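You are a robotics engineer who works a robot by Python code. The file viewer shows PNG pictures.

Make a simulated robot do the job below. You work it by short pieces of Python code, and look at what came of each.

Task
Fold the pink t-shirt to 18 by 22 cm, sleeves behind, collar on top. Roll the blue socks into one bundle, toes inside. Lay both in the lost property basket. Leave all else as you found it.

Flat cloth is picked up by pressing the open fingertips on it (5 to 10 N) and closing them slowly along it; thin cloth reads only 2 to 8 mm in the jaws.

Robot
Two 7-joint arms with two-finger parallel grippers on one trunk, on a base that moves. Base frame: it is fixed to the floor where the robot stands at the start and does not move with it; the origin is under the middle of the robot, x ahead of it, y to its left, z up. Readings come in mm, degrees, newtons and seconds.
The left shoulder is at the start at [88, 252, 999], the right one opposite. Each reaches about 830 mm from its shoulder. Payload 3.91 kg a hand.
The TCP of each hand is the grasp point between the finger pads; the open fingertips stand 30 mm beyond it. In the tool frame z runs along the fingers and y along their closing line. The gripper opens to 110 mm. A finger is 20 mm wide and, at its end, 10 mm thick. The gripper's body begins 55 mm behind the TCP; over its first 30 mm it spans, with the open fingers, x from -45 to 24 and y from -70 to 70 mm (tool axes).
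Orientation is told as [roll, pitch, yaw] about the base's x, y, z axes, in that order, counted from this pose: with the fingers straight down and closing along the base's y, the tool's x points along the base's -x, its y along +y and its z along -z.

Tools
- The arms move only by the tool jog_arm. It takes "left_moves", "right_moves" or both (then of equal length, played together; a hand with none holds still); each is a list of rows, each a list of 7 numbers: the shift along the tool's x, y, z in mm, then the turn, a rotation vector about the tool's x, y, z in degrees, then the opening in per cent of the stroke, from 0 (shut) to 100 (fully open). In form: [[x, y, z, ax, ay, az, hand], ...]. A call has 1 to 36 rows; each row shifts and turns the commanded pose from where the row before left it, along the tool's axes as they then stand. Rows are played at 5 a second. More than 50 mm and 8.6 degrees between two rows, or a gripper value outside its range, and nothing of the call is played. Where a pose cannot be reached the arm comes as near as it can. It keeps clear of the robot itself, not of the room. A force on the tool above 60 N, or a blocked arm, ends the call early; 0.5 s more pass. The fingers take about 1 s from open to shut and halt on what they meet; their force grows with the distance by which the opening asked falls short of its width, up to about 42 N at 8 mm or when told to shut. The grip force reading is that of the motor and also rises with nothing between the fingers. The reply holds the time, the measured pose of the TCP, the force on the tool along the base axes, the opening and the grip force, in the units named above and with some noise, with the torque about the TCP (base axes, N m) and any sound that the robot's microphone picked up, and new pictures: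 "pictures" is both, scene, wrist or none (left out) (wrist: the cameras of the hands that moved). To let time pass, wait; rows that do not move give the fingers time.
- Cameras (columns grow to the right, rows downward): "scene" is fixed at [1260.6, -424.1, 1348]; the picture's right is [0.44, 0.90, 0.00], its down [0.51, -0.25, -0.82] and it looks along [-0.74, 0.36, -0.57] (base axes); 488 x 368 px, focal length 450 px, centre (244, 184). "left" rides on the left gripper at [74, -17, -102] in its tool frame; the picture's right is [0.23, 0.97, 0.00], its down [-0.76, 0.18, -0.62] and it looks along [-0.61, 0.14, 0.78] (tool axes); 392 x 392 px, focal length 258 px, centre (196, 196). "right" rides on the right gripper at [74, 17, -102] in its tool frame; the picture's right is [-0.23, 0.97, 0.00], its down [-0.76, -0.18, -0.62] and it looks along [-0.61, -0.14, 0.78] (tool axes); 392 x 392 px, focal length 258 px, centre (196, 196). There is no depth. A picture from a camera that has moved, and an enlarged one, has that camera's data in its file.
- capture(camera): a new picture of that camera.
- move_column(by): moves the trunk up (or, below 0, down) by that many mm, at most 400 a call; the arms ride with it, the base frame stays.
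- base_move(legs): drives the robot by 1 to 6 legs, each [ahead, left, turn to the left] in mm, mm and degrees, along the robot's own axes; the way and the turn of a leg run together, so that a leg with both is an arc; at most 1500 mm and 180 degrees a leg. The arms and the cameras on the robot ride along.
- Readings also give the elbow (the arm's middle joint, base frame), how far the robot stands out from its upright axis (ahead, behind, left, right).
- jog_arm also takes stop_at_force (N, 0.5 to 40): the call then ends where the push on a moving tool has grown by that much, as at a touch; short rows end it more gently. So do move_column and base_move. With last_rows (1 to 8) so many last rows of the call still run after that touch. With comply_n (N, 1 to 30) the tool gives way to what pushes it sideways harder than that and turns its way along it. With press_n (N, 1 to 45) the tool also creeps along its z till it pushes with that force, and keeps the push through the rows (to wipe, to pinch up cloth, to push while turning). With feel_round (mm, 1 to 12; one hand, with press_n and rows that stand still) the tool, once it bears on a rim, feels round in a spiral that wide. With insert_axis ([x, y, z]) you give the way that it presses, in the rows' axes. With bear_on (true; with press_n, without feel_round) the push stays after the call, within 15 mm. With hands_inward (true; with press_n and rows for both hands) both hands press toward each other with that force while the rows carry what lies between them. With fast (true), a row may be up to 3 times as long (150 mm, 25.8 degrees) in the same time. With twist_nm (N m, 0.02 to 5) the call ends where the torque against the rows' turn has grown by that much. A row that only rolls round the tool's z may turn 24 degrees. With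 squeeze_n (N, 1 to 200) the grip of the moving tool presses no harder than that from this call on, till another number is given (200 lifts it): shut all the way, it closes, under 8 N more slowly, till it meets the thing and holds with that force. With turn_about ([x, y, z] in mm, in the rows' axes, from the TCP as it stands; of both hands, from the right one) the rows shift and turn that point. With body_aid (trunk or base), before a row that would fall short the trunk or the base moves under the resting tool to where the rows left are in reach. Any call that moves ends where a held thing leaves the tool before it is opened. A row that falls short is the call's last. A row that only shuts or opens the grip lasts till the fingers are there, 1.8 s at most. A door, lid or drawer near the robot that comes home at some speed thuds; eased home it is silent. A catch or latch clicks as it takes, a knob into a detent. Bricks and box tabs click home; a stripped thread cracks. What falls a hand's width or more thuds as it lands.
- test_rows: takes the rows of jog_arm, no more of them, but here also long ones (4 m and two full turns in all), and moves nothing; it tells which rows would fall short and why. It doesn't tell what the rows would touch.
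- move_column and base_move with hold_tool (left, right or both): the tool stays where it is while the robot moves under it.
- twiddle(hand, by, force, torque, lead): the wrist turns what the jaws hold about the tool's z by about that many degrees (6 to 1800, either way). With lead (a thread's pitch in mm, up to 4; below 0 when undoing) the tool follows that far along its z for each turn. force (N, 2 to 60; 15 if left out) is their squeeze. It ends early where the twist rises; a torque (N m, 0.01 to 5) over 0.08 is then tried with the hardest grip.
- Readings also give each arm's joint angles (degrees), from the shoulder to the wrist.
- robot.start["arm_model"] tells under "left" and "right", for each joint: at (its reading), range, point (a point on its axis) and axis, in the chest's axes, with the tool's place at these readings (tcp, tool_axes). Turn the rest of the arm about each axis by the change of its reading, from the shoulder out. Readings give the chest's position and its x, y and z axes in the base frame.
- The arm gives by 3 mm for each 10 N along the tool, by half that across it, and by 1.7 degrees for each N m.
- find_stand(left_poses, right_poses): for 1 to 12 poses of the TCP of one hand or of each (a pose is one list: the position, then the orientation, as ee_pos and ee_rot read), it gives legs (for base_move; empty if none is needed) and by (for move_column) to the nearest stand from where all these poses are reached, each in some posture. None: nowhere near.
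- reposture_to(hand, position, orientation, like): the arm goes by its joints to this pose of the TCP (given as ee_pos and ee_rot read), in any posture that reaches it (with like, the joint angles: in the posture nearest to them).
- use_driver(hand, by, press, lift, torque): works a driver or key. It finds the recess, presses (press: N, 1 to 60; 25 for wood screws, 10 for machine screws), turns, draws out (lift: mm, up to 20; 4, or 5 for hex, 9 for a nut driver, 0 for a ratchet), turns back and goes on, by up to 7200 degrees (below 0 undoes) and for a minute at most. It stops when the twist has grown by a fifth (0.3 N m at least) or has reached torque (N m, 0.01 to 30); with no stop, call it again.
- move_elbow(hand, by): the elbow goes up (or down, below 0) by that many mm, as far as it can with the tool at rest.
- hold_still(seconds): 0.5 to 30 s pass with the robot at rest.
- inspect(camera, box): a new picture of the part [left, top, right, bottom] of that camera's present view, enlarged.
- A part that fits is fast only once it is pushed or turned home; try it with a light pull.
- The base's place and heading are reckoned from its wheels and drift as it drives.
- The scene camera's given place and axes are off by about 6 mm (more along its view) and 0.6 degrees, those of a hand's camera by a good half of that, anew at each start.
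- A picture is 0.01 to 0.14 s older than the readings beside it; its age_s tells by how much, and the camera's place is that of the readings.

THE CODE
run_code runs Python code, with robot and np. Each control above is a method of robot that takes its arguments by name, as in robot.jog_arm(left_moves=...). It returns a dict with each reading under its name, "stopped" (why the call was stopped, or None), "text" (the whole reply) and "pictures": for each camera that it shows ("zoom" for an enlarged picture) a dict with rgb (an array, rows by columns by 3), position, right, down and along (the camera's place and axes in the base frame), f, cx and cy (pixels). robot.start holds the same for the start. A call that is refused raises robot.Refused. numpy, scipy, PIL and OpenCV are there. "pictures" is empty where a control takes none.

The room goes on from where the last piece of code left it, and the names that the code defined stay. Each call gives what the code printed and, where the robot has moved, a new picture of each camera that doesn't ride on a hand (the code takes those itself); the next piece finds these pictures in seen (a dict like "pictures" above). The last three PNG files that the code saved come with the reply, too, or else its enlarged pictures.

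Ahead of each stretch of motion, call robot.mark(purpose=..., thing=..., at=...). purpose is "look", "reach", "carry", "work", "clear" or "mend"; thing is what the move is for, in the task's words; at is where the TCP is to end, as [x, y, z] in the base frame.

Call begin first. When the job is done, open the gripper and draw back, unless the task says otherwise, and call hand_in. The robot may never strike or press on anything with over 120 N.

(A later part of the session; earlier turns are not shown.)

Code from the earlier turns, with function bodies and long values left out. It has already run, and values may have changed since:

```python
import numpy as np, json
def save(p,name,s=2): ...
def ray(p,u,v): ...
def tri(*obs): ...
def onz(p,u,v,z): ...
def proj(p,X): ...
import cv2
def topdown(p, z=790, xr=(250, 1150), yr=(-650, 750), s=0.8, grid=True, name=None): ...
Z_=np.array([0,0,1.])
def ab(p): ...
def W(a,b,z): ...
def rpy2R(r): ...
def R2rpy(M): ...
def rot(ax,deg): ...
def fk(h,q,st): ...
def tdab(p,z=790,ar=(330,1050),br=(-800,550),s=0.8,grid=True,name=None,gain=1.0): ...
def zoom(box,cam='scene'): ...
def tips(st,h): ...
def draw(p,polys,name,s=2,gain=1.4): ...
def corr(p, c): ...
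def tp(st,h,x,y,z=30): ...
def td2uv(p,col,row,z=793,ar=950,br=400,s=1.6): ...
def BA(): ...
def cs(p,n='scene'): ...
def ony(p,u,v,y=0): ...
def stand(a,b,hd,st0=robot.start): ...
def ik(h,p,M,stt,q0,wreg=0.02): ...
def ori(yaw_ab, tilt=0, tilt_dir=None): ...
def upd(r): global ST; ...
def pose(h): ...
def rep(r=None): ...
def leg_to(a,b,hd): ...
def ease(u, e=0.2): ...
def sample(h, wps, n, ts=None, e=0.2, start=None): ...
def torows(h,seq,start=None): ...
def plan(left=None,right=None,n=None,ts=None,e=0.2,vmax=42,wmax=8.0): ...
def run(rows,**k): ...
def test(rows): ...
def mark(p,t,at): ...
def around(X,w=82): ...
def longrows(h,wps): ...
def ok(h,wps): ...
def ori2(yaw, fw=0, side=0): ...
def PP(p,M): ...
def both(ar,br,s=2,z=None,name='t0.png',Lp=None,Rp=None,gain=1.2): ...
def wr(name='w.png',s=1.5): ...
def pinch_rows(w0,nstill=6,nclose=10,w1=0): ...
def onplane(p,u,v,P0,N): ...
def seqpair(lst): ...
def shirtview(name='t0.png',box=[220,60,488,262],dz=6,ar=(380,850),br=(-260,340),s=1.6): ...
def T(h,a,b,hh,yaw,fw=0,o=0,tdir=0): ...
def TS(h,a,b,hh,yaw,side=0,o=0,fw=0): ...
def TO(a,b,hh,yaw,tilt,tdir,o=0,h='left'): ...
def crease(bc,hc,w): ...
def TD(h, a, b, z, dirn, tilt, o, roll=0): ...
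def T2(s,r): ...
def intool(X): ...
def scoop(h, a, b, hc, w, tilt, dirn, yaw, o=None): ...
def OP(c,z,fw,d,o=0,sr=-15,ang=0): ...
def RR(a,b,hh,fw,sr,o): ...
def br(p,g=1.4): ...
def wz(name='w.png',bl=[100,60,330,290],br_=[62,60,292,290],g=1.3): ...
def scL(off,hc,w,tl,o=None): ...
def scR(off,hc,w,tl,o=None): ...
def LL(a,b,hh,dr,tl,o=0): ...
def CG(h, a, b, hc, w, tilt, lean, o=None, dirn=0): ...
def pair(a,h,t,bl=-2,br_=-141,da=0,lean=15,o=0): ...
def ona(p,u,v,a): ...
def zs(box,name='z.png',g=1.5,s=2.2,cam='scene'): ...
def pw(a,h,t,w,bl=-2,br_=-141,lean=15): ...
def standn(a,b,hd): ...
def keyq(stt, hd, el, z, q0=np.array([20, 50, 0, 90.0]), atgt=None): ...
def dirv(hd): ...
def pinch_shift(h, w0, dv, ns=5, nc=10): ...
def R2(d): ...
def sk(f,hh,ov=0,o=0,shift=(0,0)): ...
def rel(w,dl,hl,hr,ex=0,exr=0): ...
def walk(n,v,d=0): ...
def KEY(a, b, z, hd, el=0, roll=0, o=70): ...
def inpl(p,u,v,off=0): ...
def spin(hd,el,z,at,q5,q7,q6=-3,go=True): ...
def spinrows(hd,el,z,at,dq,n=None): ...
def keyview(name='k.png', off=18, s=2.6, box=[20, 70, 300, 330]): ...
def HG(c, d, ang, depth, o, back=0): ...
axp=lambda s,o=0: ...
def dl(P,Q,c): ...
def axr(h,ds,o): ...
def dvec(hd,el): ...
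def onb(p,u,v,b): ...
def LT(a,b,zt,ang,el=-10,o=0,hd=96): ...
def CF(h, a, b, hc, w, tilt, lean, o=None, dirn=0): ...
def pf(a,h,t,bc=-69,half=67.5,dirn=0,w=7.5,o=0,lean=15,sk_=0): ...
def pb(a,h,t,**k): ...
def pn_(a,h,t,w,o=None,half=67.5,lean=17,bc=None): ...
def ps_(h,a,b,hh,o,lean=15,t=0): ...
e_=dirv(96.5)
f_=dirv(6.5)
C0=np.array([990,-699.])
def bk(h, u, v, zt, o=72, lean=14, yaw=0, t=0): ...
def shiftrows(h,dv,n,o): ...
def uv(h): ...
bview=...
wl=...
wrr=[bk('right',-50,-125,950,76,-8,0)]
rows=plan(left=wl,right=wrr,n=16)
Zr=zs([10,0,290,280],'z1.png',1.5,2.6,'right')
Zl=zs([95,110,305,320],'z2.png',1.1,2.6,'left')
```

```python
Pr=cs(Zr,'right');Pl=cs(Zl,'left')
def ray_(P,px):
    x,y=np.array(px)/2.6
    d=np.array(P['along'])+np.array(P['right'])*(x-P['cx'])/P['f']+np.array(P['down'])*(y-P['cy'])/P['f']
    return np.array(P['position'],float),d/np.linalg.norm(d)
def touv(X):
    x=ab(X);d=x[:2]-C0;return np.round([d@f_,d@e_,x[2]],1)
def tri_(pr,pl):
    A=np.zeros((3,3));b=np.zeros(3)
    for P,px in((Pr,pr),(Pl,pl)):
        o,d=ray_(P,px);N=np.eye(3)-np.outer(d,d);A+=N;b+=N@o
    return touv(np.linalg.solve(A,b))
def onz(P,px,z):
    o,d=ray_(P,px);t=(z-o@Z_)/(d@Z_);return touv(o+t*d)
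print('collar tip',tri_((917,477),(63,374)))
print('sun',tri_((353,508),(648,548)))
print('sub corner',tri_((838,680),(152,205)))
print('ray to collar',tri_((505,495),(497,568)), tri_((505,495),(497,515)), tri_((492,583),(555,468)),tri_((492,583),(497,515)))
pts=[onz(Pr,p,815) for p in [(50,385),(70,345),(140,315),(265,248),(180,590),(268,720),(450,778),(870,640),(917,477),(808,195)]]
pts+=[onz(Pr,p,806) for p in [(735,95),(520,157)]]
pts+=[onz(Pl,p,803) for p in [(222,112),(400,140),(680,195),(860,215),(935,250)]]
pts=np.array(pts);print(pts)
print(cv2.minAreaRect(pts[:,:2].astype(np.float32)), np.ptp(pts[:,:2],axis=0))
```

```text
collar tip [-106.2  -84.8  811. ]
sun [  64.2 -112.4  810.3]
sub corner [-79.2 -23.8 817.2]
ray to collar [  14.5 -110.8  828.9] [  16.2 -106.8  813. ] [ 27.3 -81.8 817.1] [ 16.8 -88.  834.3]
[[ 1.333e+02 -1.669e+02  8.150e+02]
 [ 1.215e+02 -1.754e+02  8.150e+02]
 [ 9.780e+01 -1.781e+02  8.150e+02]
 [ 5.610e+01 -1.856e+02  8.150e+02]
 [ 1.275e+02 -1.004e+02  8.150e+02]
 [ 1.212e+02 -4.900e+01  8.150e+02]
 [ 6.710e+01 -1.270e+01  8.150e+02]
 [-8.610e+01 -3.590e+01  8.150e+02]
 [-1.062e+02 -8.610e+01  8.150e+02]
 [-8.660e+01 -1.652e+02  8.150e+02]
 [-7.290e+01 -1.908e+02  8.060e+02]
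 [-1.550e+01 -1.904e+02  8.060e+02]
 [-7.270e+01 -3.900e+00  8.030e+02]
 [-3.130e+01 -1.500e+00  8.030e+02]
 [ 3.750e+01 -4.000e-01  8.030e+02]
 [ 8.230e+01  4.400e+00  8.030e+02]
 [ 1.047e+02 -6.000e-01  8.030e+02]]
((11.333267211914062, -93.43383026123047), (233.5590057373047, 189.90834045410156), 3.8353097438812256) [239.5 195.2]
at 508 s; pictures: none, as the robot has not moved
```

```python
wl=[bk('left',-70,265,985,102,4,0)]
wrr=[bk('right',-110,-175,1010,102,10,0)]
rows=plan(left=wl,right=wrr,n=9)
test(rows)
```

```text
every row is in reach
at 508 s; pictures: scene
```

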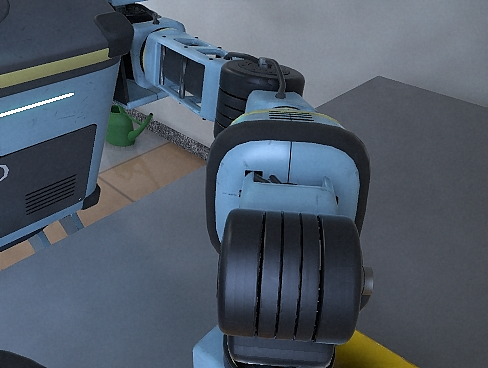

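```python
mark('clear','lost property basket',wl[-1][0])
r=run(rows)
wr('w.png',2)
bview('t0.png',vc=130,z=815)
```

```text
left ab [ 891.8 -441.4 1015. ] rpy [ -0.2  -3.9 -83.6] w 102.0 gf 0.1 F [-0.2 -0.2 -0.3] elb [ 685. -215. 1120.] q [ 119.   34.  -74.   88.   91. -103.  -31.]
right ab [ 900.7 -890.2 1039.5] rpy [-0.2 -9.7 96.5] w 101.5 gf 0.1 F [ 0.5 -0.1  0.2] elb [  653. -1101.  1212.] q [ 144.   46. -108.   88.  -65.   86.  124.]
base [ 337. -641.] 19.9 t 510.7 chest [ 388. -638. 1122.]
left cam u,v,z -84 346 1108
right cam u,v,z -126 -269 1127
at 511 s; pictures: scene, w.png, t0.png
```

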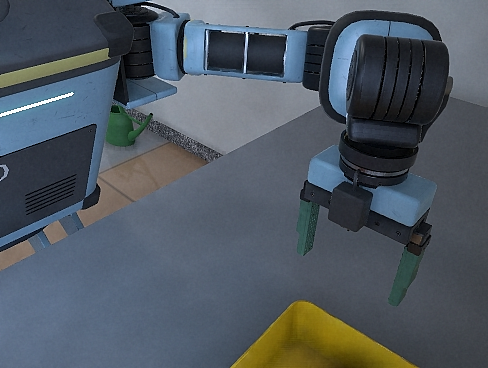

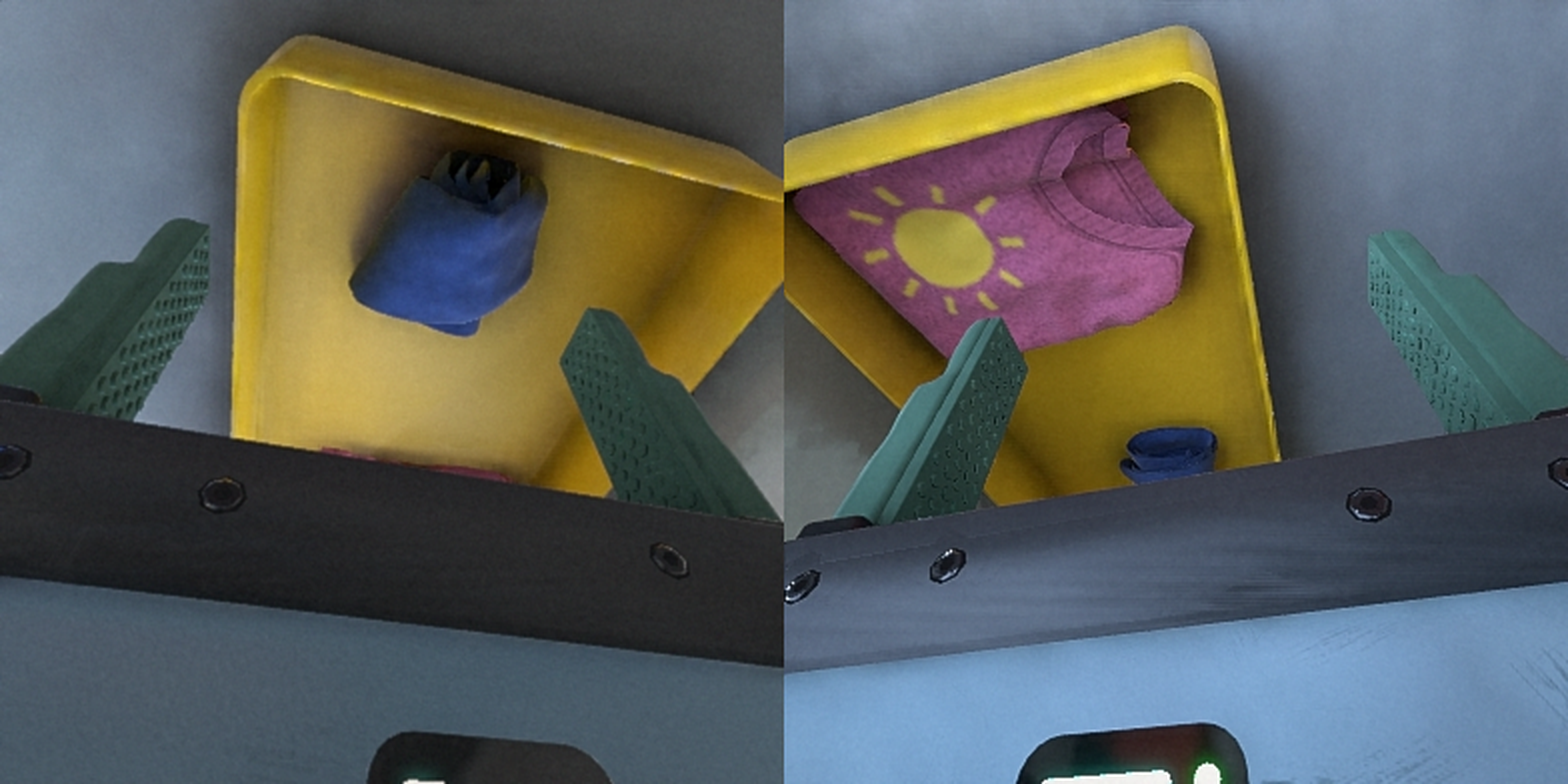

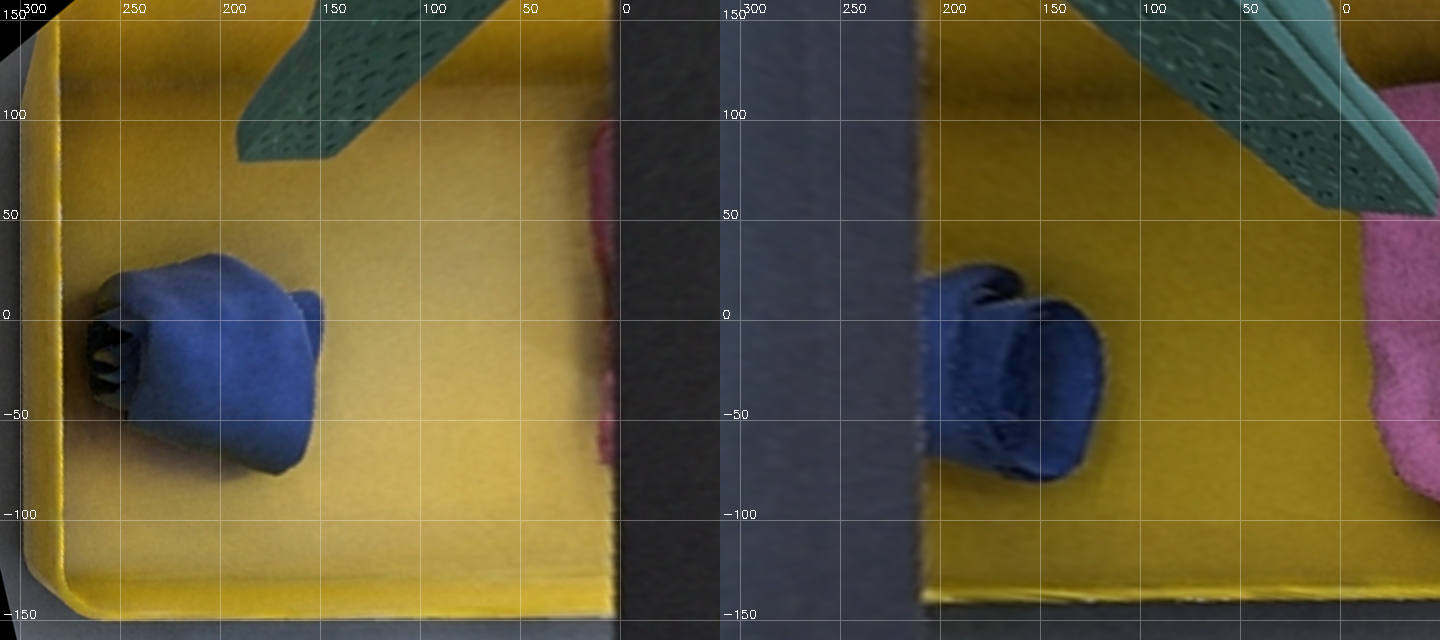

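```python
r=robot.hold_still(seconds=3)
Z1=zs([165,60,285,180],'z1.png',1.7,2.2,'left')
Z2=zs([155,190,235,270],'z2.png',2.0,2.2,'right')
bview('t0.png',vc=-60,z=810)
```

```text
left cam u,v,z -84 346 1108
right cam u,v,z -126 -269 1127
at 514 s; pictures: scene, z1.png, z2.png, t0.png
```

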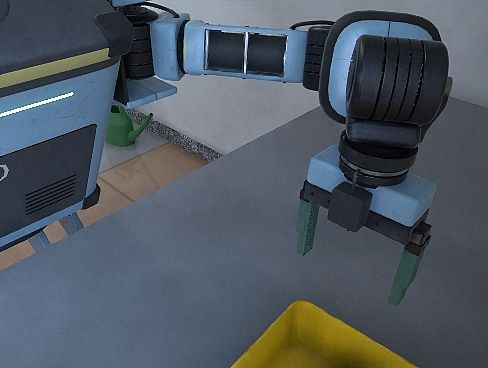

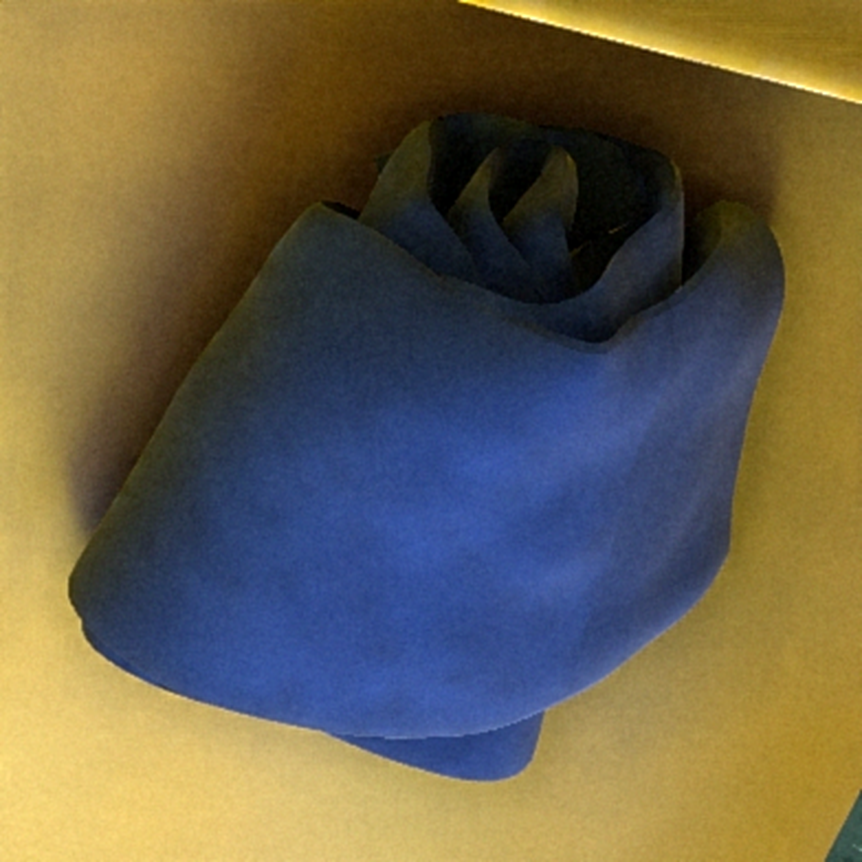

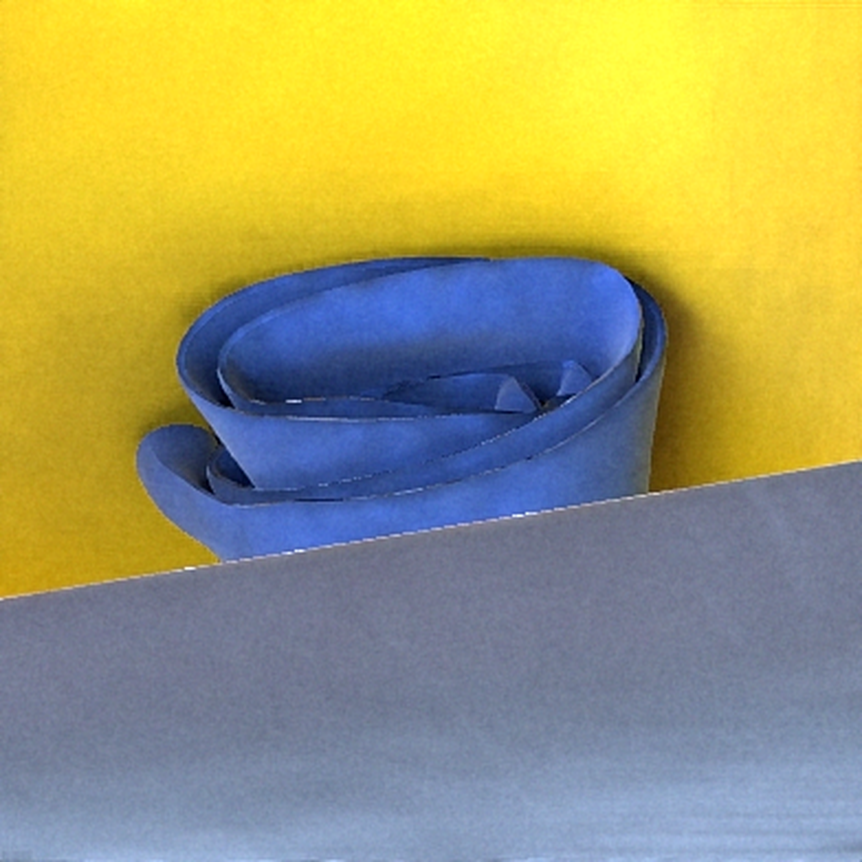

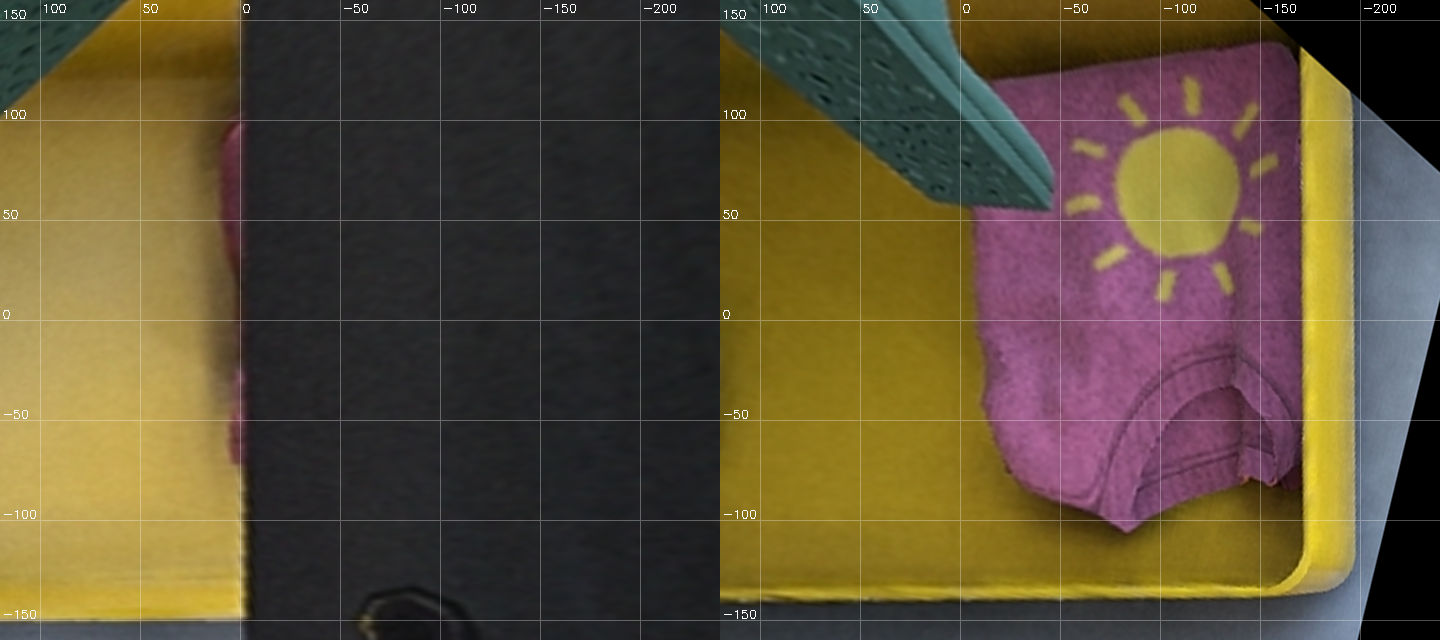

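Request:
hand_in()

```text
Handed in.
```

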